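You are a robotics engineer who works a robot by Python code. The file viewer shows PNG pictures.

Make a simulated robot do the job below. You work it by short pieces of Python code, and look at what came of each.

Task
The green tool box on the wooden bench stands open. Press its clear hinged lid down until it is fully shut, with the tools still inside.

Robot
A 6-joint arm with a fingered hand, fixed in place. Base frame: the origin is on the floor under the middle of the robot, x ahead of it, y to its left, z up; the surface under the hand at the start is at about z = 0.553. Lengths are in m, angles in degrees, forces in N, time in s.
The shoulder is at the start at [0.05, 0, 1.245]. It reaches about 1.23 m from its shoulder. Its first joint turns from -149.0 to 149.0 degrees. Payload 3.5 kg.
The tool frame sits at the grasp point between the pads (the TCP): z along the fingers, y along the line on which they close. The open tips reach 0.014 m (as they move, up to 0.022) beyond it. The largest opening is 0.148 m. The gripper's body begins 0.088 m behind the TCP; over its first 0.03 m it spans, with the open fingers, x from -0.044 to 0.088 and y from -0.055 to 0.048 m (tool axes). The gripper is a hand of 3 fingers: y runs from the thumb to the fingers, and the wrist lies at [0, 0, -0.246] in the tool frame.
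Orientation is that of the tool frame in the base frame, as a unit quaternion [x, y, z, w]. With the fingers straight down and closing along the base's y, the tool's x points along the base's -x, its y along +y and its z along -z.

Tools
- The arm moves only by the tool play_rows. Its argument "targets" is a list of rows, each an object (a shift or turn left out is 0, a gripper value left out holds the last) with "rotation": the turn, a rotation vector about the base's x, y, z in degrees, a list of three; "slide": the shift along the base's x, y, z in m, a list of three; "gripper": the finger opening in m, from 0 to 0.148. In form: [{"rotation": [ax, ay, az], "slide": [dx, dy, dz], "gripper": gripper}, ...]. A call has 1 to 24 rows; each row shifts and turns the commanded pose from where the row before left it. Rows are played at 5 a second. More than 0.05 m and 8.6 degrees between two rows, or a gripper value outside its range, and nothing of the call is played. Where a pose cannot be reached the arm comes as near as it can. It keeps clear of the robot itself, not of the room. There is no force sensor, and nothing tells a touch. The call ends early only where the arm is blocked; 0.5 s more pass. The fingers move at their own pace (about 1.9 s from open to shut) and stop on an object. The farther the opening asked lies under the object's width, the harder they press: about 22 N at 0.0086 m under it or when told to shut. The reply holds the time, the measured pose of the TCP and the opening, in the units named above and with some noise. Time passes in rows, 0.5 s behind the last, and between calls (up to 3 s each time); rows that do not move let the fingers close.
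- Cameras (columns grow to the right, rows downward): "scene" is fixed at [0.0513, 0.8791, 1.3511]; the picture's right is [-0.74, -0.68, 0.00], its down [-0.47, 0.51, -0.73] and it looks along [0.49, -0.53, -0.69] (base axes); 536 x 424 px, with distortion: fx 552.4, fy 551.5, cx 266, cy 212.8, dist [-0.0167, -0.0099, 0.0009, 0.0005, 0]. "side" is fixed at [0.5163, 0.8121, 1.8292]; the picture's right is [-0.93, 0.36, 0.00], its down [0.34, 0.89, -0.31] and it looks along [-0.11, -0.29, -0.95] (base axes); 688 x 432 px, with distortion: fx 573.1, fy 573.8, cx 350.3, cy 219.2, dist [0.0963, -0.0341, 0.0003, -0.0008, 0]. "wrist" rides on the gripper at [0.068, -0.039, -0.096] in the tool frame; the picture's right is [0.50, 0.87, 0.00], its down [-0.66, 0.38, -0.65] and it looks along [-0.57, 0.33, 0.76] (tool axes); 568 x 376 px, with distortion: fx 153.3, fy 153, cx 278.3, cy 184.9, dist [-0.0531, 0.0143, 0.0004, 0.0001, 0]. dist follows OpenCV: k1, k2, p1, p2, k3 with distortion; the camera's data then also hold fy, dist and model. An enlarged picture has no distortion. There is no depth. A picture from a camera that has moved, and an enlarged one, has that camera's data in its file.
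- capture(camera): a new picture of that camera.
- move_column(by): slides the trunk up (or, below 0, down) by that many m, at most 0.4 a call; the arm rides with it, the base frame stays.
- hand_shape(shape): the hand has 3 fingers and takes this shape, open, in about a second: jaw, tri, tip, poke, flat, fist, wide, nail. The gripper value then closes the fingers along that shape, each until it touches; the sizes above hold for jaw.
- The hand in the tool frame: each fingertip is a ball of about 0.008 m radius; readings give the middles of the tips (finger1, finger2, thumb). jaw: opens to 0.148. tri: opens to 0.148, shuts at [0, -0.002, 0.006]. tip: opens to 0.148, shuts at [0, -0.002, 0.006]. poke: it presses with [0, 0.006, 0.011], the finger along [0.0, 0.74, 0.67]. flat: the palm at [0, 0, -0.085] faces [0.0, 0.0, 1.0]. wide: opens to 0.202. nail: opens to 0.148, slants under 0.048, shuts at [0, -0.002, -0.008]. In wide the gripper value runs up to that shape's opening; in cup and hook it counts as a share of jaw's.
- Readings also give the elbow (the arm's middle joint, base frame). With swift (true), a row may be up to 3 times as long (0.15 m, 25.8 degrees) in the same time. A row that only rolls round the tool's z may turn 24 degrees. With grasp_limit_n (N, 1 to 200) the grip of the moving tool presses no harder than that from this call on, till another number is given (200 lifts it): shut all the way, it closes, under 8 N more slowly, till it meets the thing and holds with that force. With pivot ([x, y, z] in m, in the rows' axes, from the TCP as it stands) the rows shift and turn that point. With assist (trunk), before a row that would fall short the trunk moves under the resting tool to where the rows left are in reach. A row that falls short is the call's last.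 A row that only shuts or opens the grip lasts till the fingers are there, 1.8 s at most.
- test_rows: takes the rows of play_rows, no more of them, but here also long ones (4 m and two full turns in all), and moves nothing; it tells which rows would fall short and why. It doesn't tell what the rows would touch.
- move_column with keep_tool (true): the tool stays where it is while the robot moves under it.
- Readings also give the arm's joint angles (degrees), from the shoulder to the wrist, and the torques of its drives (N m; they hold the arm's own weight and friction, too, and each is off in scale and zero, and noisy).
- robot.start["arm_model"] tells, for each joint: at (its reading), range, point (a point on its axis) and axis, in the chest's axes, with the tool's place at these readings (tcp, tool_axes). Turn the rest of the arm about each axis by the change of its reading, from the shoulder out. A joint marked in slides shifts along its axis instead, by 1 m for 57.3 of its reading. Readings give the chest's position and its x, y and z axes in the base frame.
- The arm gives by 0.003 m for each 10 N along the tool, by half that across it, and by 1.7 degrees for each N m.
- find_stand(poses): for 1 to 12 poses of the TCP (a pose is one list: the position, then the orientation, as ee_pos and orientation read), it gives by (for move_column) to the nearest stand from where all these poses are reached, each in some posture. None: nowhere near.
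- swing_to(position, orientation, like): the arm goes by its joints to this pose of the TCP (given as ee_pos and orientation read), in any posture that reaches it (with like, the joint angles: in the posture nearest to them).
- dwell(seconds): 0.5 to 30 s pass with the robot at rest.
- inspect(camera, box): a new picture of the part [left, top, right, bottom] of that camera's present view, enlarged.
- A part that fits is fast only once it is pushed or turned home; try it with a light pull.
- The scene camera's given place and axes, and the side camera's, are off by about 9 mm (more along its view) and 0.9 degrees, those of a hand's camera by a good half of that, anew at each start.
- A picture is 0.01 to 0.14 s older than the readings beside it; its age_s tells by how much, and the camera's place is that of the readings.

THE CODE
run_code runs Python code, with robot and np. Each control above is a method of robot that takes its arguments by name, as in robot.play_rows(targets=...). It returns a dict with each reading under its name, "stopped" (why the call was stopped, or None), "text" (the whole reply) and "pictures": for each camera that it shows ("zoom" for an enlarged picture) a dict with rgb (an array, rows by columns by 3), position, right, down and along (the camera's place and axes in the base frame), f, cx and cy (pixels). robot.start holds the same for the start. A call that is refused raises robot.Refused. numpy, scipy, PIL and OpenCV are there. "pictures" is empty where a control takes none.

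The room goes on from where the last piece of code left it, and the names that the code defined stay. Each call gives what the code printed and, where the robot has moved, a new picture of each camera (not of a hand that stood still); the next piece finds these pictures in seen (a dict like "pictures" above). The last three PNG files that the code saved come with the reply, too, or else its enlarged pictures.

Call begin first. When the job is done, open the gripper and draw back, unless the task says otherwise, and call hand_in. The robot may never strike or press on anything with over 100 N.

Request:
begin()

```text
The code runs in /workdir/runs/start0.
time: 0.0
ee_pos: [0.4288, 0.3789, 0.9988]
orientation: [0.0, 1.0, 0.0, 0.0]
opening: 0.148
shape: jaw
fingertips: [[0.0715, 0.0406, 0.0055], [-0.0701, 0.0406, 0.0063], [-0.0004, -0.0826, 0.0058]]
joint angles: [-45.1, 0.0, 2.8, 2.8, 0.0, -90.0, -44.8]
joint torques: [-0.09, -0.05, -0.21, -0.15, -0.01, -0.04, 0.01]
elbow: [0.3586, 0.3096, 1.2446]
trunk travel left (down, up): [-0.76, 0.21]
chest position: [0.0006, -0.0001, 1.2444]
chest axes: [[1.0, -0.0002, 0.0], [0.0002, 1.0, -0.0001], [0.0, 0.0001, 1.0]]
at 0 s; pictures: scene, wrist, side
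```

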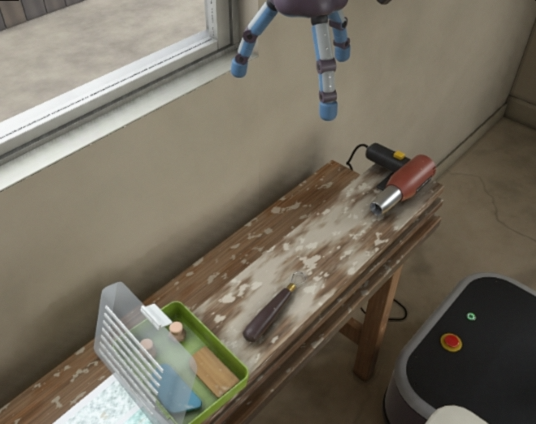

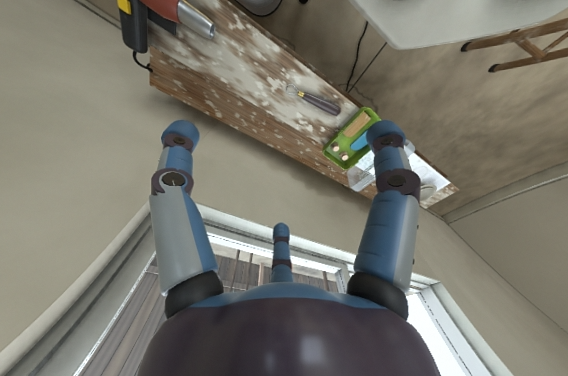

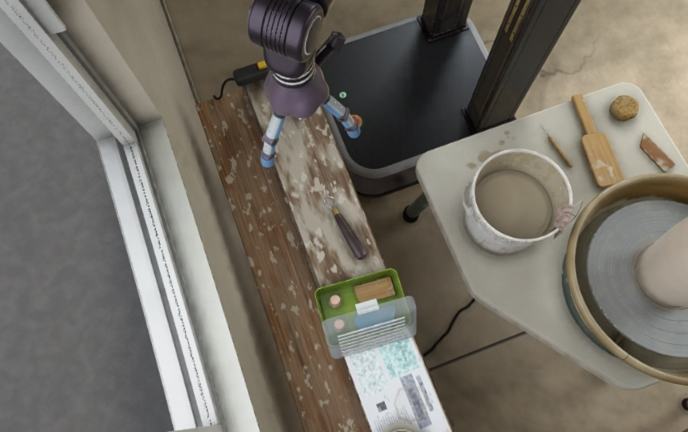

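```python
print(robot.start.keys())
print(robot.start['arm_model'])
for k,v in robot.start['pictures'].items():
    print(k,{a:b for a,b in v.items() if a!='rgb'})
a=robot.inspect(camera='scene',box=[70,264,270,424])
b=robot.inspect(camera='side',box=[290,250,450,380])
c=robot.inspect(camera='wrist',box=[300,90,440,220])
print(a['text'])
for r in (a,b,c):
    print({k:v for k,v in r['pictures']['zoom'].items() if k!='rgb'}, r['pictures']['zoom']['rgb'].shape)
```

```text
dict_keys(['stopped', 'text', 'time', 'ee_pos', 'orientation', 'opening', 'shape', 'fingertips', 'joint angles', 'joint torques', 'elbow', 'trunk travel left (down, up)', 'chest position', 'chest axes', 'pictures', 'arm_model'])
{'at': [-45.13, 0.0, 2.77, 2.77, -0.03, -89.98, -44.84], 'range': [[-147.0, 147.0], [0.0, 0.0], [0.0, 16.0], [0.0, 16.0], [-164.0, 164.0], [-115.0, 115.0], [-172.0, 172.0]], 'point': [[0.0501, -0.0001, -0.1099], [0.0501, -0.0001, 0.0001], [0.31, 0.261, 0.0001], [0.3582, 0.3095, 0.0001], [0.3582, 0.3095, 0.0001], [0.4288, 0.3803, 0.0001], [0.4288, 0.3803, -0.0649]], 'axis': [[0.0, 0.0001, -1.0], [0.0, 0.0, 0.0], [0.7055, 0.7088, 0.0001], [0.7055, 0.7088, 0.0001], [0.7055, 0.7088, 0.0001], [0.7087, -0.7055, 0.0004], [0.0006, 0.0001, -1.0]], 'slides': [False, False, True, True, False, False, False], 'tcp': [0.4289, 0.3804, -0.2456], 'tool_axes': [[-1.0, 0.0005, -0.0006], [0.0005, 1.0, 0.0001], [0.0006, 0.0001, -1.0]]}
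scene {'position': array([0.0513, 0.8791, 1.3511]), 'right': array([-0.7371, -0.6757,  0.    ]), 'down': array([-0.4651,  0.5073, -0.7255]), 'along': array([ 0.4903, -0.5348, -0.6882]), 'f': 552.4, 'cx': 266.0, 'cy': 212.8, 'fy': 551.5, 'dist': array([-0.0167, -0.0099,  0.0009,  0.0005,  0.    ]), 'model': 'radial', 'age_s': 0.03}
wrist {'position': array([0.3607, 0.3415, 1.0947]), 'right': array([-5.00e-01,  8.66e-01,  6.00e-04]), 'down': array([0.6551, 0.3779, 0.6543]), 'along': array([ 0.5664,  0.3276, -0.7562]), 'f': 153.3, 'cx': 278.3, 'cy': 184.9, 'fy': 153.0, 'dist': array([-0.0531,  0.0143,  0.0004,  0.0001,  0.    ]), 'model': 'radial', 'age_s': 0.036}
side {'position': array([0.5163, 0.8121, 1.8292]), 'right': array([-0.9332,  0.3594,  0.    ]), 'down': array([ 0.3421,  0.8883, -0.3063]), 'along': array([-0.1101, -0.2858, -0.9519]), 'f': 573.1, 'cx': 350.3, 'cy': 219.2, 'fy': 573.8, 'dist': array([ 0.0963, -0.0341,  0.0003, -0.0008,  0.    ]), 'model': 'radial', 'age_s': 0.052}
2.61 times; it has an f, cx and cy of its own
{'position': array([0.0513, 0.8791, 1.3511]), 'right': array([-0.7371, -0.6757,  0.    ]), 'down': array([-0.4651,  0.5073, -0.7255]), 'along': array([ 0.4903, -0.5348, -0.6882]), 'f': 1443.3, 'cx': 520.1, 'cy': -134.0, 'age_s': 0.03} (421, 536, 3)
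{'position': array([0.5163, 0.8121, 1.8292]), 'right': array([-0.9332,  0.3594,  0.    ]), 'down': array([ 0.3421,  0.8883, -0.3063]), 'along': array([-0.1101, -0.2858, -0.9519]), 'f': 1928.5, 'cx': 277.9, 'cy': -103.5, 'age_s': 0.052} (433, 688, 3)
{'position': array([0.3607, 0.3415, 1.0947]), 'right': array([-5.00e-01,  8.66e-01,  6.00e-04]), 'down': array([0.6551, 0.3779, 0.6543]), 'along': array([ 0.5664,  0.3276, -0.7562]), 'f': 421.8, 'cx': 20.0, 'cy': 275.4, 'age_s': 0.036} (377, 568, 3)
at 0 s; pictures: 002_zoom.png, 003_zoom.png, 004_zoom.png
```

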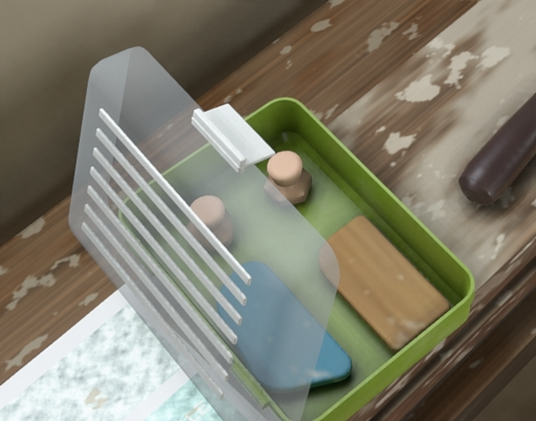

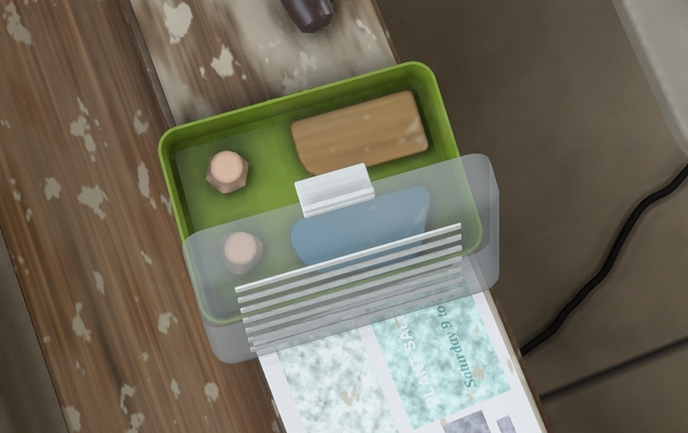

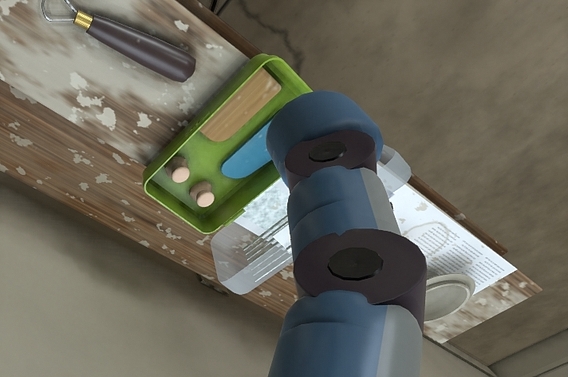

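```python
import cv2
from PIL import Image
Zs=a['pictures']['zoom'];Zd=b['pictures']['zoom'];Zw=c['pictures']['zoom']
def ray(p,uv):
    u,v=uv
    if 'dist' in p and p.get('dist') is not None:
        K=np.array([[p['f'],0,p['cx']],[0,p.get('fy',p['f']),p['cy']],[0,0,1]])
        x,y=cv2.undistortPoints(np.array([[[u,v]]],float),K,np.array(p['dist'],float))[0,0]
    else:
        x=(u-p['cx'])/p['f'];y=(v-p['cy'])/p['f']
    d=np.array(p['along'])+x*np.array(p['right'])+y*np.array(p['down'])
    return np.array(p['position'],float),d/np.linalg.norm(d)
def tri(*obs):
    A=np.zeros((3,3));B=np.zeros(3);rs=[ray(p,uv) for p,uv in obs]
    for o,d in rs:
        M=np.eye(3)-np.outer(d,d);A+=M;B+=M@o
    X=np.linalg.solve(A,B)
    return X.round(4),[round(float(np.linalg.norm(np.cross(X-o,d))),4) for o,d in rs]
def atz(p,uv,z):
    o,d=ray(p,uv);return (o+d*(z-o[2])/d[2]).round(4)
def proj(p,X):
    q=np.array(X)-np.array(p['position']);x,y,z=q@p['right'],q@p['down'],q@p['along']
    x/=z;y/=z
    if p.get('dist') is not None:
        k1,k2,p1,p2,k3=p['dist'];r=x*x+y*y;s=1+k1*r+k2*r*r+k3*r**3
        x,y=x*s+2*p1*x*y+p2*(r+2*x*x),y*s+p1*(r+2*y*y)+2*p2*x*y
    return np.array([p['cx']+p['f']*x,p['cy']+p.get('fy',p['f'])*y])
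print('peg1',tri((Zs,(285,163)),(Zd,(228,166)),(Zw,(180,174))))
print('peg2',tri((Zs,(207,209)),(Zd,(240,248)),(Zw,(206,199))))
print('corner front +x',tri((Zs,(288,99)),(Zd,(163,134)),(Zw,(145,181))))
print('corner front -x',tri((Zs,(472,280)),(Zd,(426,65)),(Zw,(270,55))))
print('rib top +x',tri((Zs,(101,110)),(Zd,(237,290))))
print('rib top -x',tri((Zs,(249,280)),(Zd,(461,226))))
print('latch tip +x',tri((Zs,(227,104)),(Zd,(295,181))))
print('latch tip -x',tri((Zs,(274,152)),(Zd,(366,163))))
print('latch root +x',tri((Zs,(193,120)),(Zd,(305,216))))
print('latch root -x',tri((Zs,(241,170)),(Zd,(374,197))))
print('rib low +x',tri((Zs,(84,220)),(Zd,(250,351))))
for n,im in (('s',robot.inspect(camera='scene',box=[85,275,205,385])),('d',robot.inspect(camera='side',box=[305,260,425,365])),('s2',robot.inspect(camera='scene',box=[115,330,255,424]))):
    globals()['Z'+n+'2']=im['pictures']['zoom']
```

```text
peg1 (array([0.4707, 0.6128, 0.66  ]), [0.0053, 0.0018, 0.0056])
peg2 (array([0.4801, 0.6621, 0.6597]), [0.0048, 0.0029, 0.0061])
corner front +x (array([0.4995, 0.5824, 0.6638]), [0.0074, 0.0039, 0.0087])
corner front -x (array([0.3368, 0.5968, 0.6657]), [0.0062, 0.0013, 0.0056])
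rib top +x (array([0.4955, 0.6975, 0.7751]), [0.002, 0.002])
rib top -x (array([0.3695, 0.7088, 0.7748]), [0.0016, 0.0016])
latch tip +x (array([0.446 , 0.656 , 0.7843]), [0.0028, 0.0028])
latch tip -x (array([0.4064, 0.6604, 0.7865]), [0.0022, 0.0022])
latch root +x (array([0.4478, 0.6754, 0.7885]), [0.002, 0.002])
latch root -x (array([0.4091, 0.6786, 0.788 ]), [0.0014, 0.0014])
rib low +x (array([0.499 , 0.7236, 0.7033]), [0.0013, 0.0013])
at 0 s; pictures: 005_zoom.png, 006_zoom.png, 007_zoom.png
```

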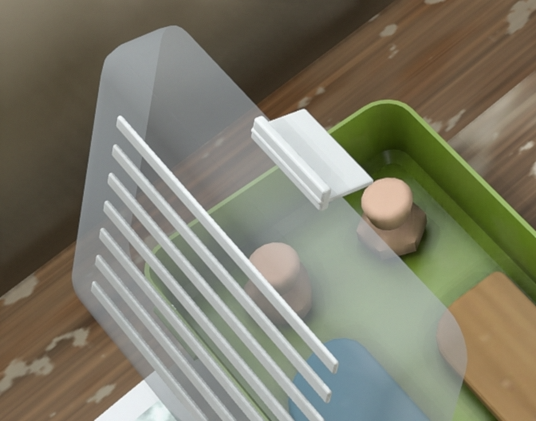

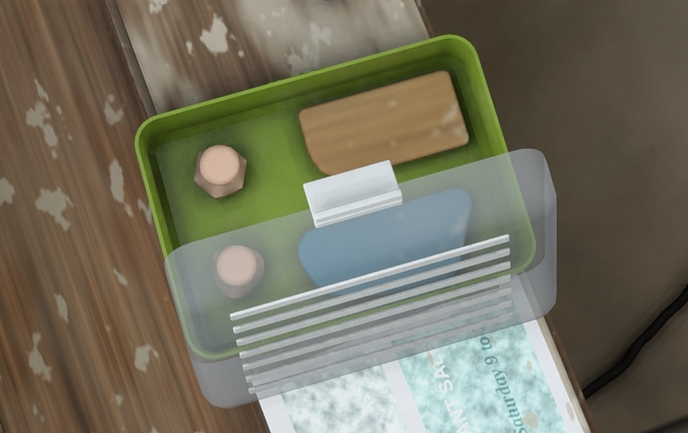

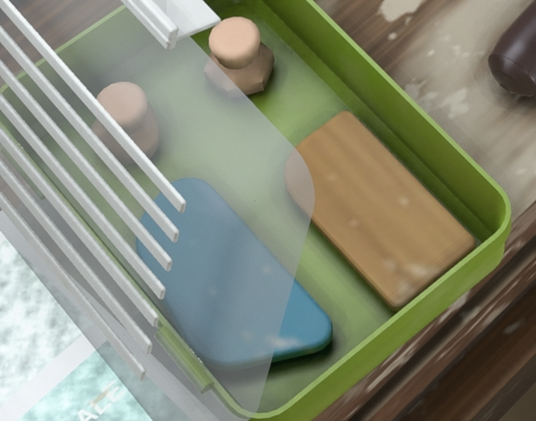

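```python
from scipy.spatial.transform import Rotation as Rot
S0=robot.start['pictures']
def tips(r):
    R=Rot.from_quat(r['orientation']);return np.array(r['ee_pos'])+R.apply(np.array(r['fingertips']))
T=tips(robot.start);print(T)
for t in T: print(proj(S0['scene'],t).round(1),proj(S0['side'],t).round(1),proj(S0['wrist'],t).round(1))
print('tool end',tri((Zs,(478,195)),(Zd,(313,20)),(Zw,(187,68))))
print('ferrule',tri((S0['scene'],(292,287)),(S0['side'],(335,211)),(Zw,(84,20))))
print('bench corner',tri((S0['scene'],(333,160)),(S0['side'],(198,105)),(S0['wrist'],(150,84))))
for uv in [(137,135),(155,115),(455,36),(475,52),(535,250),(520,272),(215,358),(190,342)]:
    print(uv,atz(Zd2,uv,0.664))
print(robot.test_rows(targets=[{'slide':[0,0.3,0]},{'slide':[0,0,-0.15]},{'slide':[0,0,-0.15]}])['text'])
print(robot.find_stand(poses=[[0.43,0.73,0.78,0,1,0,0],[0.43,0.62,0.68,0,1,0,0]]))
z1=robot.inspect(camera='scene',box=[210,0,370,130]);z2=robot.inspect(camera='side',box=[240,80,380,180])
```

```text
[[0.3573 0.4195 0.9933]
 [0.4989 0.4195 0.9925]
 [0.4292 0.2963 0.993 ]]
[339.1 113.4] [354.8 127.8] [381.1 127. ]
[251.   72.7] [271.5 157. ] [276.9 229.6]
[351.5  56.2] [287.2  78.7] [170.  127.9]
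tool end (array([0.3853, 0.5444, 0.6434]), [0.0043, 0.0045, 0.0052])
ferrule (array([0.4016, 0.4305, 0.6472]), [0.0028, 0.0035, 0.0044])
bench corner (array([0.6112, 0.0324, 0.5649]), [0.006, 0.0067, 0.0085])
(137, 135) [0.5053 0.5835 0.664 ]
(155, 115) [0.4935 0.5773 0.664 ]
(455, 36) [0.34   0.5937 0.664 ]
(475, 52) [0.3338 0.6048 0.664 ]
(535, 250) [0.3441 0.706  0.664 ]
(520, 272) [0.355  0.7131 0.664 ]
(215, 358) [0.5072 0.6983 0.664 ]
(190, 342) [0.5158 0.6869 0.664 ]
would fall short: row 2, 3 (row 2: the arm can't take that pose from this posture; short by 0.151 m and 0.0 degrees; the last pose is in reach with the trunk moved by -0.3 m; with assist the robot looks for a place from which the rows are in reach)
fingertips at the last pose, as now bent (base frame): [[0.358, 0.722, 0.693], [0.5, 0.721, 0.693], [0.429, 0.598, 0.693]]
{'stopped': None, 'text': 'by: None', 'by': None, 'pictures': {}}
at 0 s; pictures: scene, wrist, side, 010_zoom.png, 011_zoom.png
```

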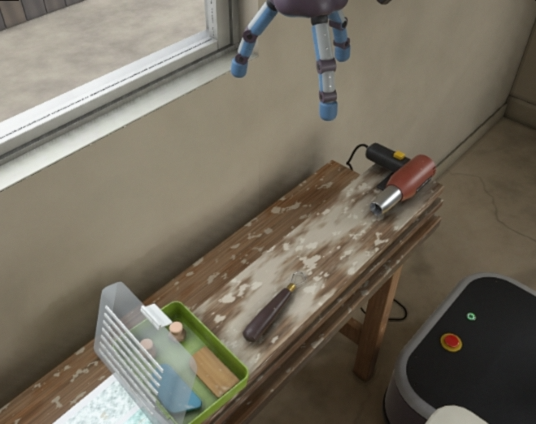

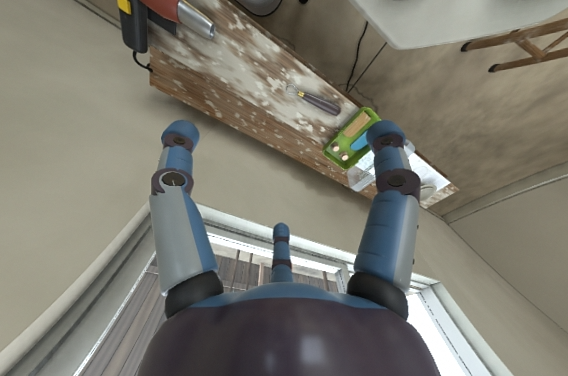

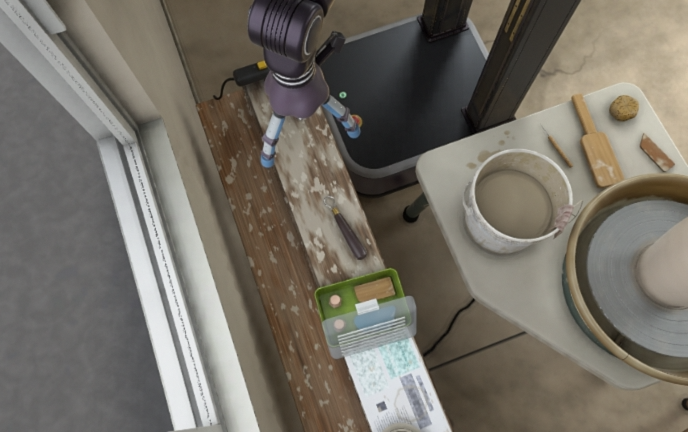

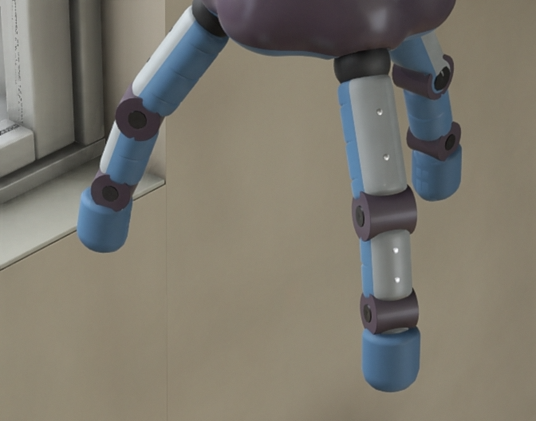

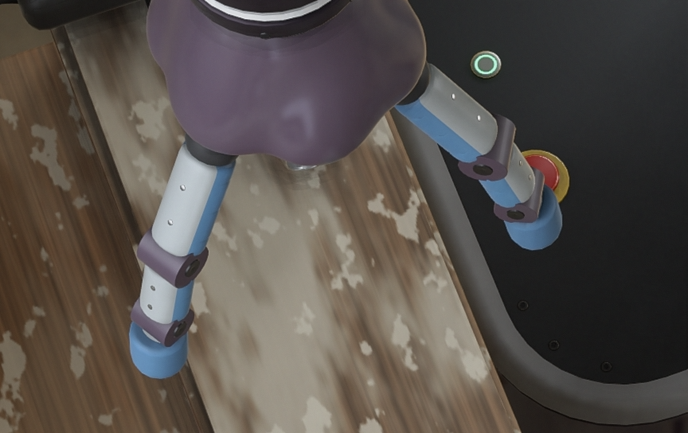

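```python
for dz in (-0.005,-0.01,-0.02,-0.04):
    print(dz,robot.test_rows(targets=[{'slide':[0,0,dz]}])['text'][:260])
print('bucket',atz(S0['side'],(518,195),0.75),atz(S0['side'],(518,195),0.9))
calib=[(robot.start,z1['pictures']['zoom'],z2['pictures']['zoom'])]
r=robot.play_rows(targets=[{'slide':[0,0.03,0]}]*5)
print(r['text'])
r=robot.move_column(by=-0.10)
print(r['text'])
```

```text
-0.005 would fall short: row 1 (row 1: the arm can't take that pose from this posture; short by 0.005 m and 0.0 degrees; no clear posture reaches the last pose from here; with assist the robot looks for a place from which the rows are in reach)
fingertips at the last
-0.01 would fall short: row 1 (row 1: the arm can't take that pose from this posture; short by 0.01 m and 0.0 degrees; no clear posture reaches the last pose from here; with assist the robot looks for a place from which the rows are in reach)
fingertips at the last 
-0.02 would fall short: row 1 (row 1: the arm can't take that pose from this posture; short by 0.02 m and 0.0 degrees; no clear posture reaches the last pose from here; with assist the robot looks for a place from which the rows are in reach)
fingertips at the last 
-0.04 would fall short: row 1 (row 1: the arm can't take that pose from this posture; short by 0.039 m and 0.0 degrees; no clear posture reaches the last pose from here; with assist the robot looks for a place from which the rows are in reach)
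fingertips at the last
bucket [0.0618 0.5609 0.75  ] [0.1249 0.5958 0.9   ]
time: 1.8
ee_pos: [0.429, 0.5309, 0.9984]
orientation: [0.0, 1.0, -0.001, 0.0]
opening: 0.148
shape: jaw
fingertips: [[0.0715, 0.0406, 0.0055], [-0.0701, 0.0406, 0.0063], [-0.0004, -0.0826, 0.0058]]
joint angles: [-54.5, 0.0, 6.1, 6.1, -0.1, -90.0, -35.5]
joint torques: [0.33, -0.04, -0.32, -0.38, 0.09, 0.05, -0.03]
elbow: [0.3694, 0.4471, 1.2432]
joints allow a turn about the tool's z of: [200.0, -130.0]
trunk travel left (down, up): [-0.76, 0.21]
chest position: [0.0007, 0.0001, 1.2444]
chest axes: [[1.0, 0.0, 0.0], [0.0, 1.0, -0.0002], [0.0, 0.0002, 1.0]]
time: 3.5
ee_pos: [0.4294, 0.5301, 0.8987]
orientation: [0.0, 1.0, 0.0, 0.0]
opening: 0.148
shape: jaw
fingertips: [[0.0715, 0.0406, 0.0055], [-0.0701, 0.0406, 0.0063], [-0.0004, -0.0826, 0.0058]]
joint angles: [-54.4, 0.0, 6.0, 6.0, 0.0, -90.0, -35.5]
joint torques: [-0.21, 0.02, 0.15, 0.17, 0.0, -0.04, -0.01]
elbow: [0.3708, 0.4492, 1.1451]
trunk travel left (down, up): [-0.66, 0.31]
chest position: [-0.0002, 0.0007, 1.1461]
chest axes: [[1.0, 0.0, 0.0001], [0.0, 1.0, -0.0001], [-0.0001, 0.0001, 1.0]]
at 3 s; pictures: scene, wrist, side
```

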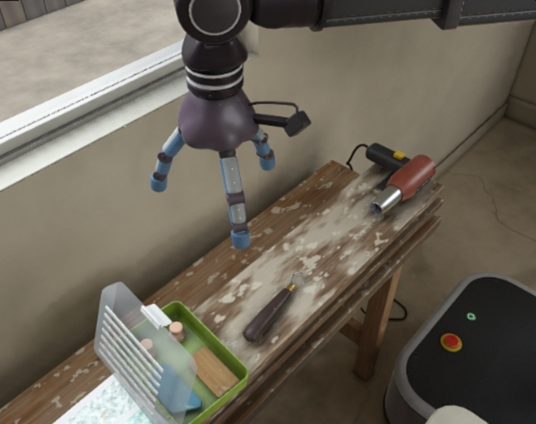

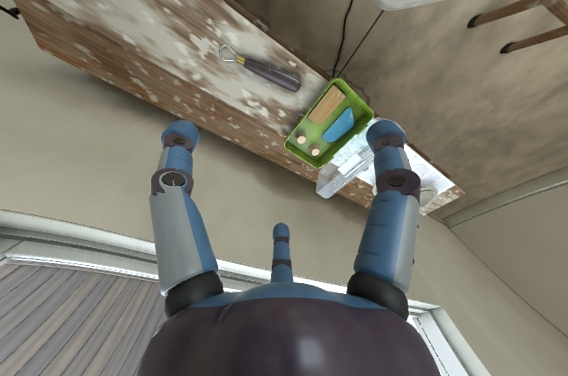

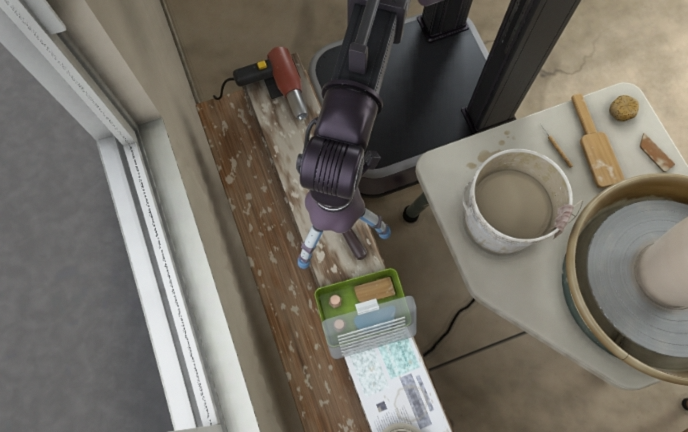

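```python
r1=r;P1=seen
T=tips(r1);print(T)
for t in T: print(proj(S0['scene'],t).round(1),proj(S0['side'],t).round(1),proj(P1['wrist'],t).round(1))
def insp(cam,box): return robot.inspect(camera=cam,box=box)['pictures']['zoom']
A1=insp('scene',[130,130,290,260]);B1=insp('side',[280,200,410,285]);W1=insp('wrist',[265,70,405,205])
for p in (A1,B1): print([proj(p,t).round(1) for t in T])
for p in calib[0][1:]: print([proj(p,t).round(1) for t in tips(robot.start)])
```

```text
[[0.3579 0.5707 0.8932]
 [0.4995 0.5707 0.8924]
 [0.4298 0.4475 0.8929]]
[250.6 241.8] [386.1 229.8] [382.3 126.9]
[169.9 187.5] [307.9 259. ] [277.4 229.8]
[275.5 165.7] [321.6 181.1] [170.3 128. ]
[array([399.3, 362. ]), array([138.5, 186.4]), array([479.9, 115.7])]
[array([553.7, 151.8]), array([154.6, 300.8]), array([224.2, -96.6])]
[array([425.5, 367.4]), array([142.2, 236.2]), array([465.7, 182.5])]
[array([538.5, 205.9]), array([176. , 333.1]), array([245.7,  -5. ])]
at 3 s; pictures: 020_zoom.png, 021_zoom.png, 022_zoom.png
```

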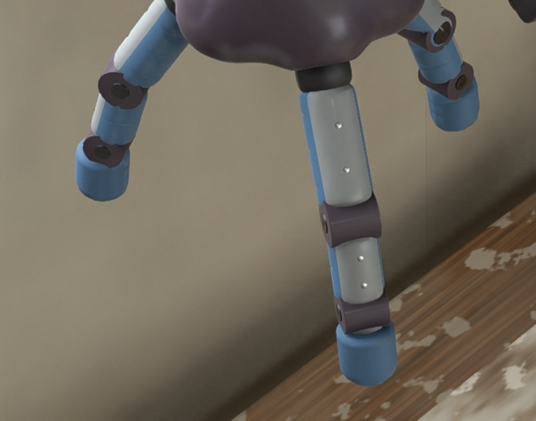

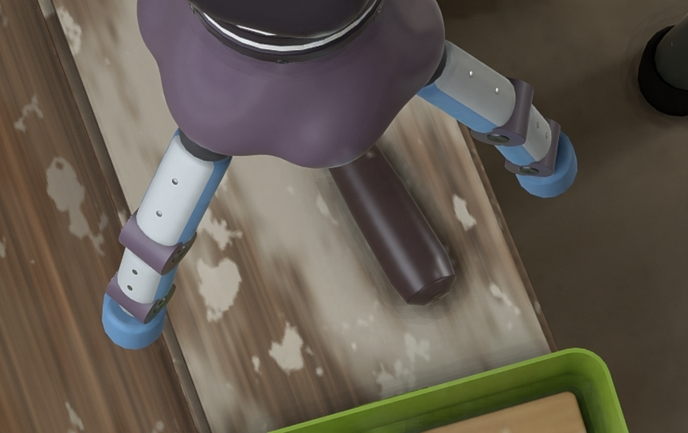

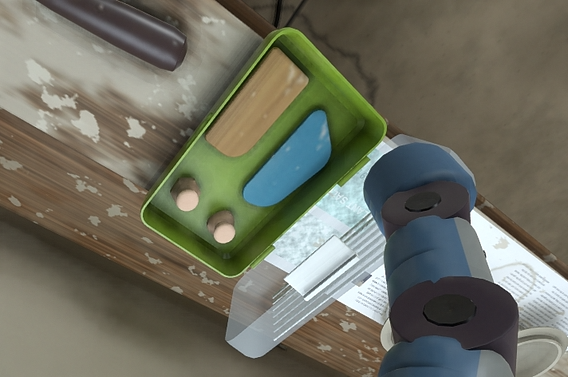

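```python
from scipy.optimize import least_squares
def camname(p):
    if np.allclose(p['position'],S0['scene']['position'],atol=1e-3):return 'scene'
    if np.allclose(p['position'],S0['side']['position'],atol=1e-3):return 'side'
    return 'wrist'
CP={'scene':np.zeros(6),'side':np.zeros(6),'wrist':np.zeros(6)}
def corr(p,cp=None):
    cp=CP if cp is None else cp
    x=cp[camname(p)];M=np.array([p['right'],p['down'],p['along']]).T
    M2=M@Rot.from_rotvec(x[3:]).as_matrix()
    q={k:v for k,v in p.items()};q['position']=np.array(p['position'])+M@x[:3]
    q['right'],q['down'],q['along']=M2.T
    return q
known=[]
T0=tips(robot.start);T1=tips(r1)
known+=[(calib[0][1],uv,T0[i]) for i,uv in enumerate([(391,366),(104,228),(437,177)])]
known+=[(calib[0][2],uv,T0[i]) for i,uv in enumerate([(534,222),(159,350)])]
known+=[(A1,uv,T1[i]) for i,uv in enumerate([(367,360),(102,177),(454,109)])]
known+=[(B1,uv,T1[i]) for i,uv in enumerate([(548,170),(133,320)])]
pts={
'peg1':[(Zs2,(387,199)),(Zd2,(219,164)),(Zw,(180,174)),(W1,(187,200))],
'peg2':[(Zs2,(273,263)),(Zd2,(237,265)),(Zw,(206,199)),(W1,(224,233))],
'rimF+':[(Zs2,(391,101)),(Zd2,(141,122)),(Zw,(145,182)),(W1,(141,215))],
'rimF-':[(Zs,(472,280)),(Zd2,(469,39)),(Zw,(270,55)),(W1,(286,28))],
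'rimB+':[(Zs2,(146,271)),(Zd2,(198,355)),(Zw,(208,232)),(W1,(232,277))],
'rimB-':[(Zd2,(533,264)),(W1,(386,129))],
'latchtip+':[(Zs2,(304,110)),(Zd2,(304,184)),(W1,(285,279))],
'latchtip-':[(Zs2,(373,181)),(Zd2,(390,161)),(W1,(336,235))],
'latchroot+':[(Zs2,(253,124)),(Zd2,(315,226)),(W1,(307,300))],
'latchroot-':[(Zs2,(324,205)),(Zd2,(403,203)),(W1,(359,257))],
'ribtop+':[(Zs2,(119,118)),(Zd2,(231,317))],
'ribtop-':[(Zs,(249,280)),(Zd2,(509,237))],
'riblow+':[(Zs2,(93,284)),(Zd2,(249,392))],
'ferrule':[(S0['scene'],(292,287)),(S0['side'],(335,211)),(Zw,(84,20)),(P1['wrist'],(241,60))],
}
def BA():
    names=list(pts);x0=np.concatenate([np.zeros(18)]+[tri(*pts[n])[0] for n in names])
    def res(x):
        cp={'scene':x[:6],'side':x[6:12],'wrist':x[12:18]};o=[]
        for k,s in (('scene',1),('side',1),('wrist',.55)):
            o+=list(cp[k][:3]/(0.006*s))+list(cp[k][3:]/(np.radians(.6)*s))
        for p,uv,X in known:
            d=np.linalg.norm(X-p['position']);o+=list((proj(corr(p,cp),X)-uv)/p['f']*d/0.0015)
        for i,n in enumerate(names):
            X=x[18+3*i:21+3*i]
            for p,uv in pts[n]:
                d=np.linalg.norm(X-p['position']);o+=list((proj(corr(p,cp),X)-uv)/p['f']*d/0.0012)
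        return np.array(o)
    s=least_squares(res,x0,loss='soft_l1')
    CP.update({'scene':s.x[:6],'side':s.x[6:12],'wrist':s.x[12:18]})
    print('rms',np.sqrt(np.mean(res(s.x)**2)));print({k:(v[:3].round(4),np.degrees(v[3:]).round(2)) for k,v in CP.items()})
    out={n:s.x[18+3*i:21+3*i] for i,n in enumerate(names)}
    for n in out:print(n,out[n].round(4))
    return out
G=BA()
```

```text
rms 0.8757862561077953
{'scene': (array([ 0.0045, -0.0018,  0.0012]), array([-0.31,  0.65,  0.1 ])), 'side': (array([-0.0003, -0.0084,  0.0047]), array([-0.14,  0.26, -0.18])), 'wrist': (array([-0.0051, -0.0042, -0.0126]), array([-0.27, -0.44,  0.25]))}
peg1 [0.4651 0.6066 0.656 ]
peg2 [0.4741 0.6559 0.6577]
rimF+ [0.4938 0.576  0.6636]
rimF- [0.3296 0.5915 0.6618]
rimB+ [0.5065 0.6906 0.6618]
rimB- [0.3389 0.7073 0.6597]
latchtip+ [0.4382 0.6494 0.7805]
latchtip- [0.3991 0.6531 0.7807]
latchroot+ [0.4407 0.6683 0.7884]
latchroot- [0.4011 0.6725 0.7863]
ribtop+ [0.4881 0.6904 0.771 ]
ribtop- [0.3616 0.7022 0.7721]
riblow+ [0.4905 0.7173 0.6977]
ferrule [0.3945 0.4231 0.6404]
at 3 s; pictures: none, as the robot has not moved
```

```python
r=robot.hand_shape(shape='poke');print(r['text'])
p1=insp('scene',[130,70,330,260])
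r=robot.hand_shape(shape='jaw')
r=robot.play_rows(targets=[{'gripper':0.0}]);print(r['text'])
p2=insp('scene',[130,70,330,260]);p3=insp('side',[280,170,410,285])
Image.fromarray(p1['rgb']).save('poke.png');Image.fromarray(p2['rgb']).save('shut.png');Image.fromarray(p3['rgb']).save('shut_side.png')
```

```text
time: 5.1
ee_pos: [0.4294, 0.5301, 0.8987]
orientation: [0.0, 1.0, 0.0, 0.0]
opening: 0.0001
shape: poke
fingertips: [[0.015, 0.0081, -0.029], [-0.0147, 0.0076, -0.029], [0.0002, 0.0026, 0.0058]]
joint angles: [-54.4, 0.0, 6.0, 6.0, 0.0, -90.0, -35.6]
joint torques: [0.02, -0.02, 0.34, 0.26, 0.01, -0.06, 0.0]
elbow: [0.3708, 0.4492, 1.1451]
trunk travel left (down, up): [-0.66, 0.31]
chest position: [-0.0002, 0.0008, 1.1461]
chest axes: [[1.0, 0.0, 0.0], [0.0, 1.0, -0.0001], [0.0, 0.0001, 1.0]]
time: 11.7
ee_pos: [0.4294, 0.5301, 0.8987]
orientation: [0.0, 1.0, 0.0, 0.0]
opening: 0.0
shape: jaw
fingertips: [[0.0071, 0.0031, 0.0058], [-0.0047, 0.0032, 0.0067], [0.0, -0.0064, 0.0062]]
joint angles: [-54.4, 0.0, 6.0, 6.0, 0.0, -90.0, -35.6]
joint torques: [0.01, -0.03, 0.28, 0.25, 0.0, -0.04, -0.01]
elbow: [0.3708, 0.4492, 1.1451]
joints allow a turn about the tool's z of: [200.0, -130.0]
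trunk travel left (down, up): [-0.66, 0.31]
chest position: [-0.0002, 0.0008, 1.1461]
chest axes: [[1.0, 0.0, 0.0], [0.0, 1.0, -0.0001], [0.0, 0.0001, 1.0]]
at 12 s; pictures: scene, wrist, side, poke.png, shut.png, shut_side.png
```

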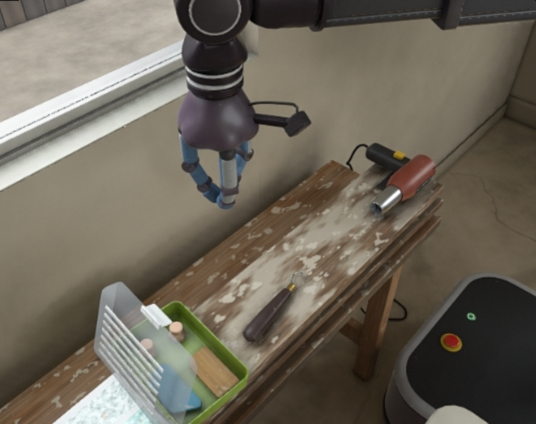

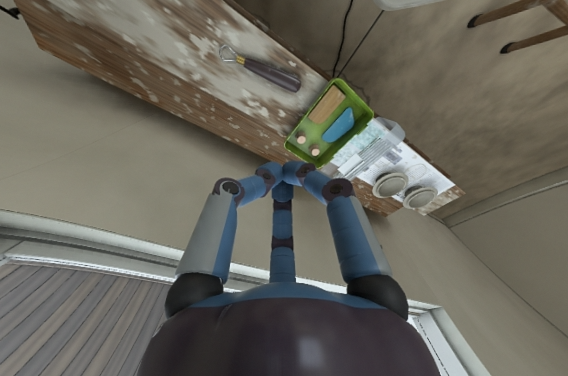

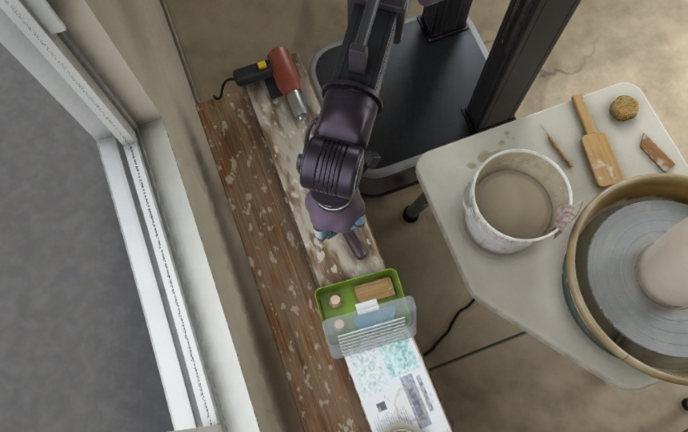

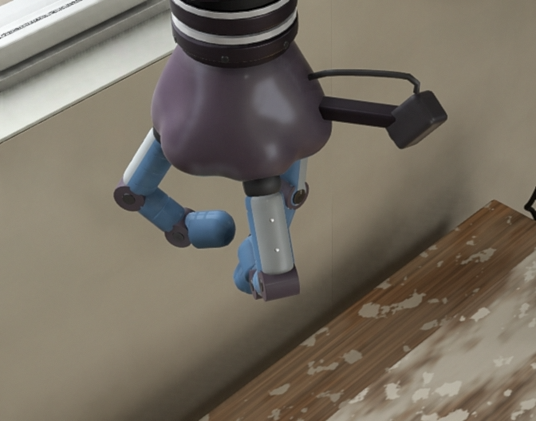

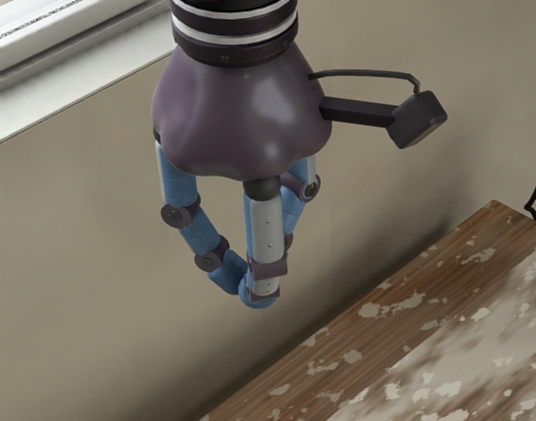

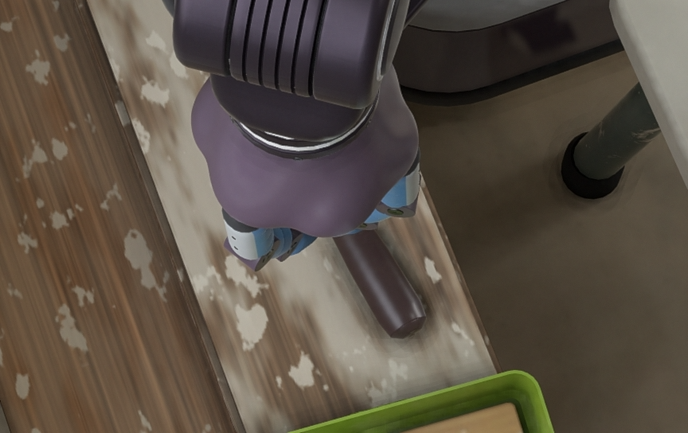

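```python
yaw=np.radians(-5.5)
h=np.array([np.cos(yaw),np.sin(yaw),0]);uu=np.array([-np.sin(yaw),np.cos(yaw),0]);zz=np.array([0,0,1.])
H=np.array([0.423,0.705,0.662])
Rdown=Rot.from_quat([0,1,0,0])
def ori(tilt,spin=0): return Rot.from_rotvec(-h*np.radians(tilt))*Rot.from_rotvec([0,0,yaw+np.radians(spin)])*Rdown
def loc(X): 
    d=np.array(X)-H;return np.array([d@h,d@uu,d[2]]).round(4)
def rows_to(r,xy,R1,step=0.02,astep=4):
    p0=np.array(r['ee_pos']);R0=Rot.from_quat(r['orientation'])
    w0=p0-R0.apply([0,0,.246]);o1=R1.apply([0,0,.246])
    w1=np.array([xy[0]-o1[0],xy[1]-o1[1],w0[2]])
    rv=(R1*R0.inv()).as_rotvec()
    n=int(max(1,np.ceil(np.linalg.norm(w1+o1-p0)/step),np.ceil(np.degrees(np.linalg.norm(rv))/astep)))
    rows=[];pp=p0
    for i in range(1,n+1):
        p=w0+(w1-w0)*i/n+(Rot.from_rotvec(rv*i/n)*R0).apply([0,0,.246])
        rows.append({'slide':(p-pp).tolist(),'rotation':np.degrees(rv/n).tolist()});pp=p
    return rows
def show(r): print('stop',r['stopped'],'tcp',r['ee_pos'],'loc',loc(r['ee_pos']),'j',r['joint angles'],'tq',r['joint torques'],'tips',r['fingertips'])
print('cups',tri((corr(seen['wrist']),(390,183)),(corr(S0['side']),(402,440))))
rows=rows_to(r,H+0.045*uu,ori(20))
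t=robot.test_rows(targets=rows);print(len(rows),t['text'])
if 'would fall short' not in t['text']:
    r=robot.play_rows(targets=rows);show(r)
    r=robot.move_column(by=-0.08);show(r)
```

```text
cups (array([0.4395, 0.8981, 0.6727]), [0.0001, 0.0001])
12 every row is in reach
fingertips at the last pose, as now bent (base frame): [[0.42, 0.751, 0.907], [0.432, 0.749, 0.906], [0.426, 0.741, 0.911]]
stop None tcp [0.4267, 0.7483, 0.9127] loc [-0.0005  0.0435  0.2507] j [-65.2, 0.0, 13.7, 13.7, -7.0, -109.0, -20.5] tq [-0.34, -0.03, -0.07, -0.09, -0.11, -0.47, 0.04] tips [[0.0058, 0.0028, 0.0063], [-0.0038, 0.0045, 0.0062], [0.0005, -0.0048, 0.0054]]
stop None tcp [0.4265, 0.7494, 0.8338] loc [-0.0008  0.0445  0.1718] j [-65.2, 0.0, 13.7, 13.7, -6.9, -108.9, -20.5] tq [-0.45, -0.01, 0.28, 0.3, -0.14, -0.46, -0.02] tips [[0.0058, 0.0028, 0.0063], [-0.0038, 0.0045, 0.0062], [0.0005, -0.0048, 0.0054]]
at 16 s; pictures: scene, wrist, side
```

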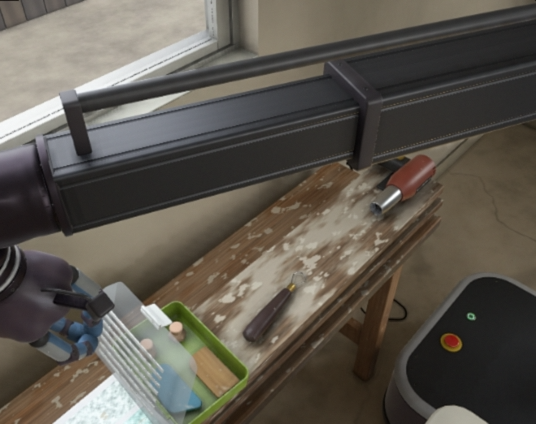

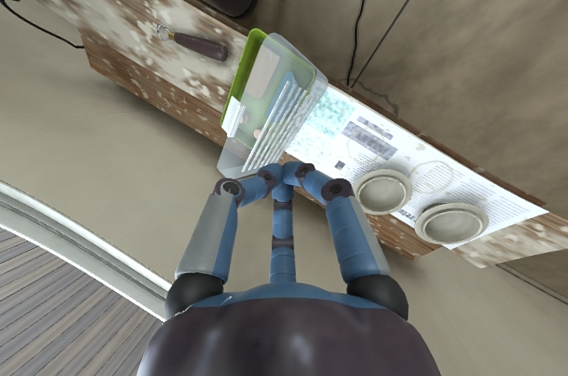

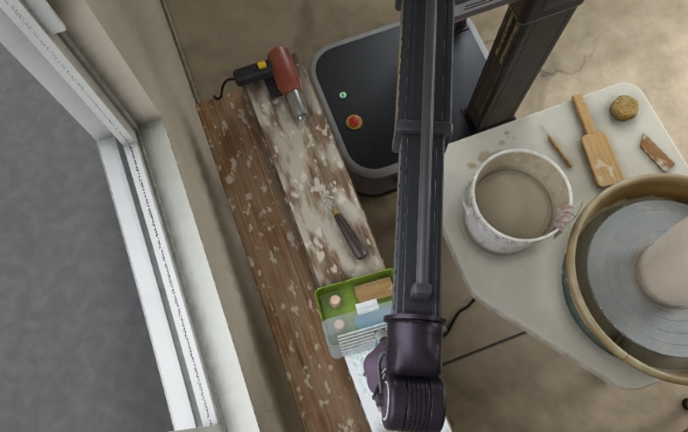

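```python
print('table corner',tri((corr(S0['wrist']),(398,48)),(corr(S0['side']),(419,158)),(corr(S0['scene']),(448,407))))
W2=insp('wrist',[200,15,360,195])
r=robot.move_column(by=-0.06);show(r)
s=insp('scene',[60,264,270,424]);w=insp('wrist',[160,0,380,200])
```

```text
table corner (array([0.1792, 0.4703, 0.736 ]), [0.0703, 0.066, 0.0868])
stop None tcp [0.4274, 0.7489, 0.7734] loc [0.0002 0.0441 0.1114] j [-65.2, 0.0, 13.7, 13.7, -6.9, -108.9, -20.4] tq [-0.32, -0.01, 0.37, 0.22, -0.13, -0.45, -0.02] tips [[0.0058, 0.0028, 0.0063], [-0.0038, 0.0045, 0.0062], [0.0005, -0.0048, 0.0054]]
at 17 s; pictures: scene, wrist, side, 034_zoom.png, 036_zoom.png, 037_zoom.png
```

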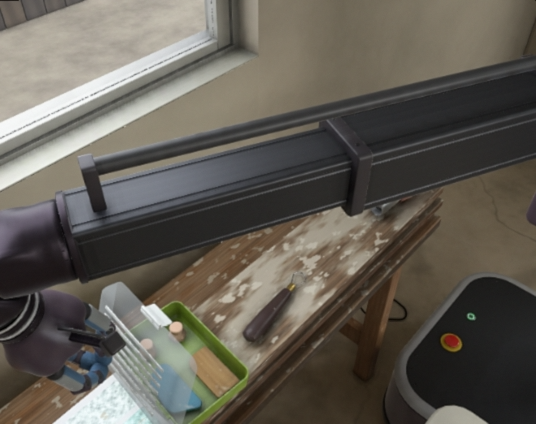

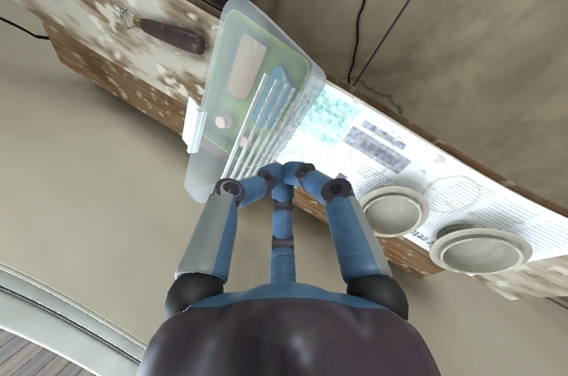

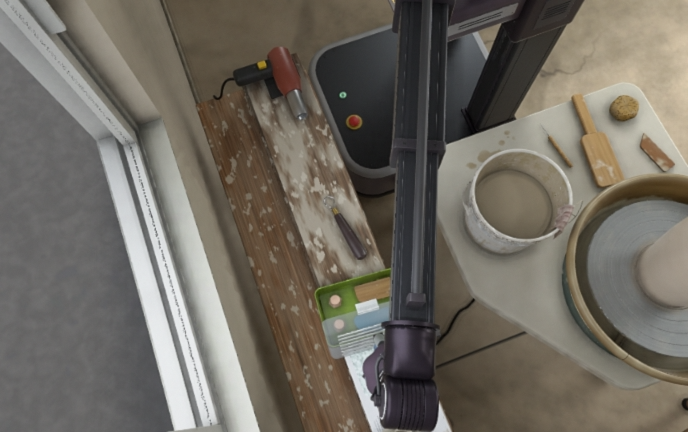

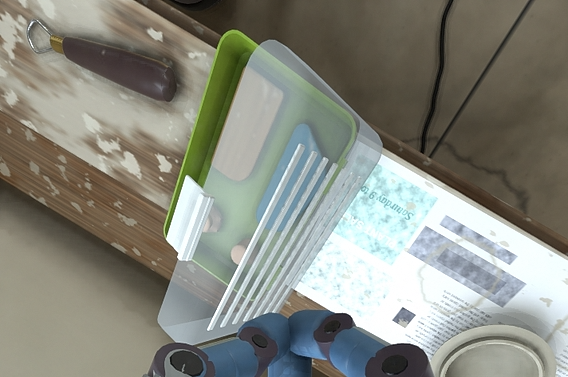

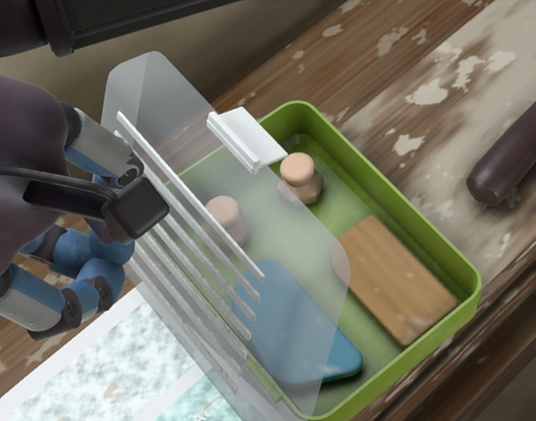

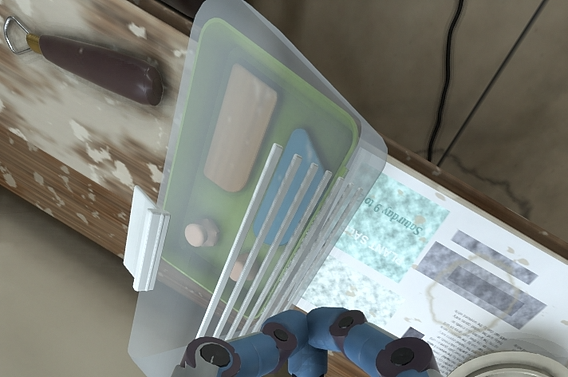

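```python
print('table corner',tri((corr(S0['side']),(419,158)),(corr(S0['scene']),(448,407))))
r=robot.move_column(by=-0.006);show(r)
def ball(r): return loc(tips(r)[2])
def go_u(r,ub,tilt=20,step=0.004,hx=0.0):
    R1=ori(tilt);off=R1.apply([0,-0.005,0.006])
    rows=rows_to(r,H+ub*uu+hx*h-off,R1,step=step,astep=2)
    for i in range(0,len(rows),24):
        r=robot.play_rows(targets=rows[i:i+24])
        if r['stopped']:break
    return r
r=go_u(r,-0.025);show(r);print(ball(r))
s=insp('scene',[60,264,270,424]);w=insp('wrist',[160,0,380,200])
```

```text
table corner (array([0.1152, 0.2952, 0.4161]), [0.005, 0.005])
stop None tcp [0.4278, 0.7496, 0.7678] loc [0.0005 0.0449 0.1058] j [-65.1, 0.0, 13.7, 13.7, -6.9, -108.9, -20.5] tq [-0.54, -0.04, 0.29, 0.24, -0.06, -0.33, 0.04] tips [[0.0058, 0.0028, 0.0063], [-0.0038, 0.0045, 0.0062], [0.0005, -0.0048, 0.0054]]
stop None tcp [0.4197, 0.6865, 0.769] loc [-0.0015 -0.0187  0.107 ] j [-63.8, 0.0, 12.0, 12.0, -7.3, -108.7, -21.9] tq [0.42, -0.04, -0.15, -0.19, -0.11, -0.39, -0.04] tips [[0.0058, 0.0028, 0.0063], [-0.0038, 0.0045, 0.0062], [0.0005, -0.0048, 0.0054]]
[-0.002  -0.0251  0.1036]
at 22 s; pictures: scene, wrist, side, 041_zoom.png, 042_zoom.png
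```

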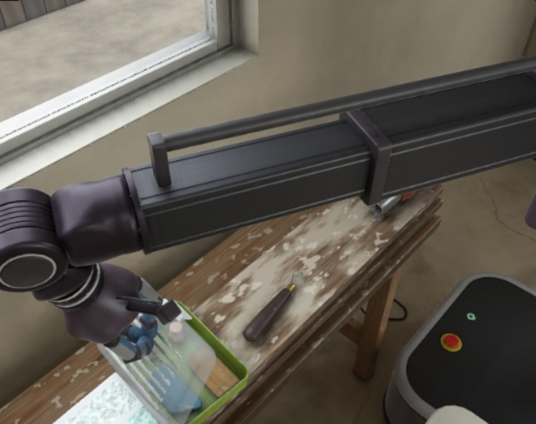

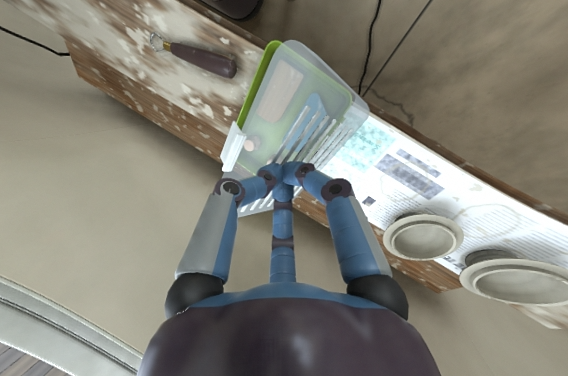

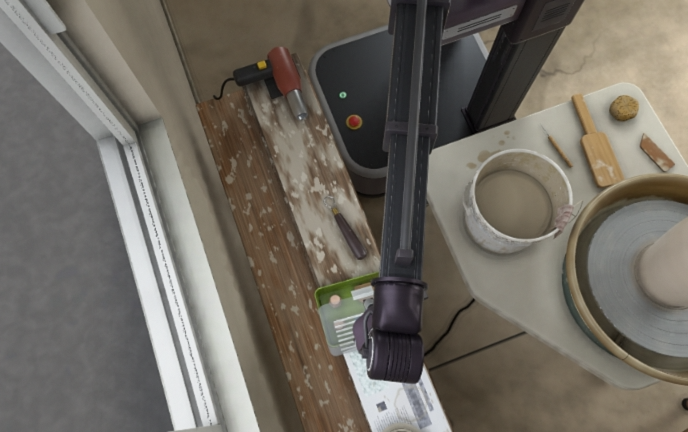

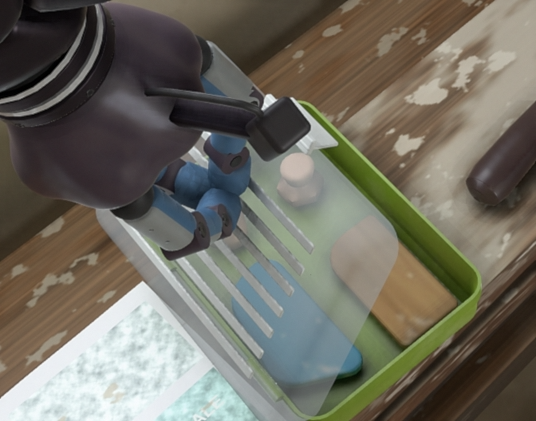

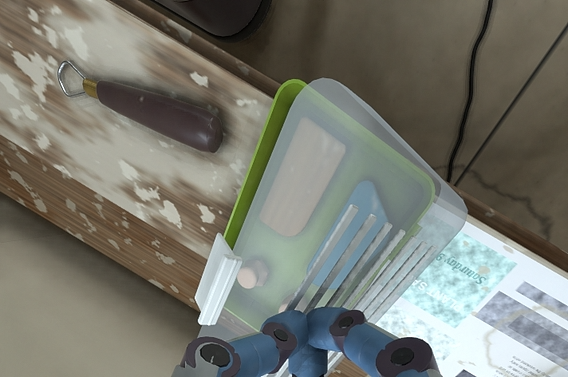

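```python
def lidpt(X70,th):
    return H+Rot.from_rotvec(h*np.radians(69.8-th)).apply(np.array(X70)-H)
def angle(p,uv,name='ribtop-'):
    ths=np.arange(-5,80,.25);e=[np.linalg.norm(proj(corr(p),lidpt(G[name],t))-uv) for t in ths]
    return ths[np.argmin(e)],round(min(e),1)
print('lid angle',angle(s,(312,249)))
rho=0.104
for phi in (69,62,55,48):
    zb=rho*np.sin(np.radians(phi));ub=-rho*np.cos(np.radians(phi))
    r=robot.move_column(by=float(zb-ball(r)[2]))
    if r['stopped']:show(r);break
    r=go_u(r,ub);show(r);print(phi,ball(r))
    if r['stopped']:break
s=insp('scene',[60,264,270,424]);w=insp('wrist',[160,20,380,220])
```

```text
lid angle (np.float64(55.5), np.float64(0.2))
stop None tcp [0.4201, 0.6755, 0.7613] loc [-0.0001 -0.0296  0.0993] j [-63.5, 0.0, 11.7, 11.7, -7.5, -108.7, -22.2] tq [0.43, -0.02, -0.3, -0.3, -0.12, -0.39, -0.02] tips [[0.0058, 0.0028, 0.0063], [-0.0038, 0.0045, 0.0062], [0.0005, -0.0048, 0.0054]]
69 [-0.0006 -0.036   0.0959]
stop None tcp [0.4194, 0.6632, 0.7568] loc [ 0.0004 -0.042   0.0948] j [-63.2, 0.0, 11.4, 11.4, -7.5, -108.6, -22.5] tq [0.31, 0.01, -0.05, -0.11, -0.12, -0.36, -0.03] tips [[0.0058, 0.0028, 0.0063], [-0.0038, 0.0045, 0.0062], [0.0005, -0.0048, 0.0054]]
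62 [-0.0001 -0.0483  0.0914]
stop None tcp [0.4185, 0.6533, 0.7519] loc [ 0.0005 -0.0519  0.0899] j [-62.9, 0.0, 11.1, 11.1, -7.6, -108.6, -22.8] tq [0.55, 0.02, -0.34, -0.31, -0.13, -0.38, -0.04] tips [[0.0058, 0.0028, 0.0063], [-0.0038, 0.0045, 0.0062], [0.0005, -0.0048, 0.0054]]
55 [-0.     -0.0583  0.0865]
stop None tcp [0.4163, 0.6431, 0.7421] loc [-0.0007 -0.0623  0.0801] j [-62.7, 0.0, 10.8, 10.8, -7.7, -108.6, -23.1] tq [0.39, -0.02, -0.04, -0.18, -0.13, -0.34, -0.04] tips [[0.0058, 0.0028, 0.0063], [-0.0038, 0.0045, 0.0062], [0.0005, -0.0048, 0.0054]]
48 [-0.0012 -0.0686  0.0767]
at 29 s; pictures: scene, wrist, side, 052_zoom.png, 053_zoom.png
```

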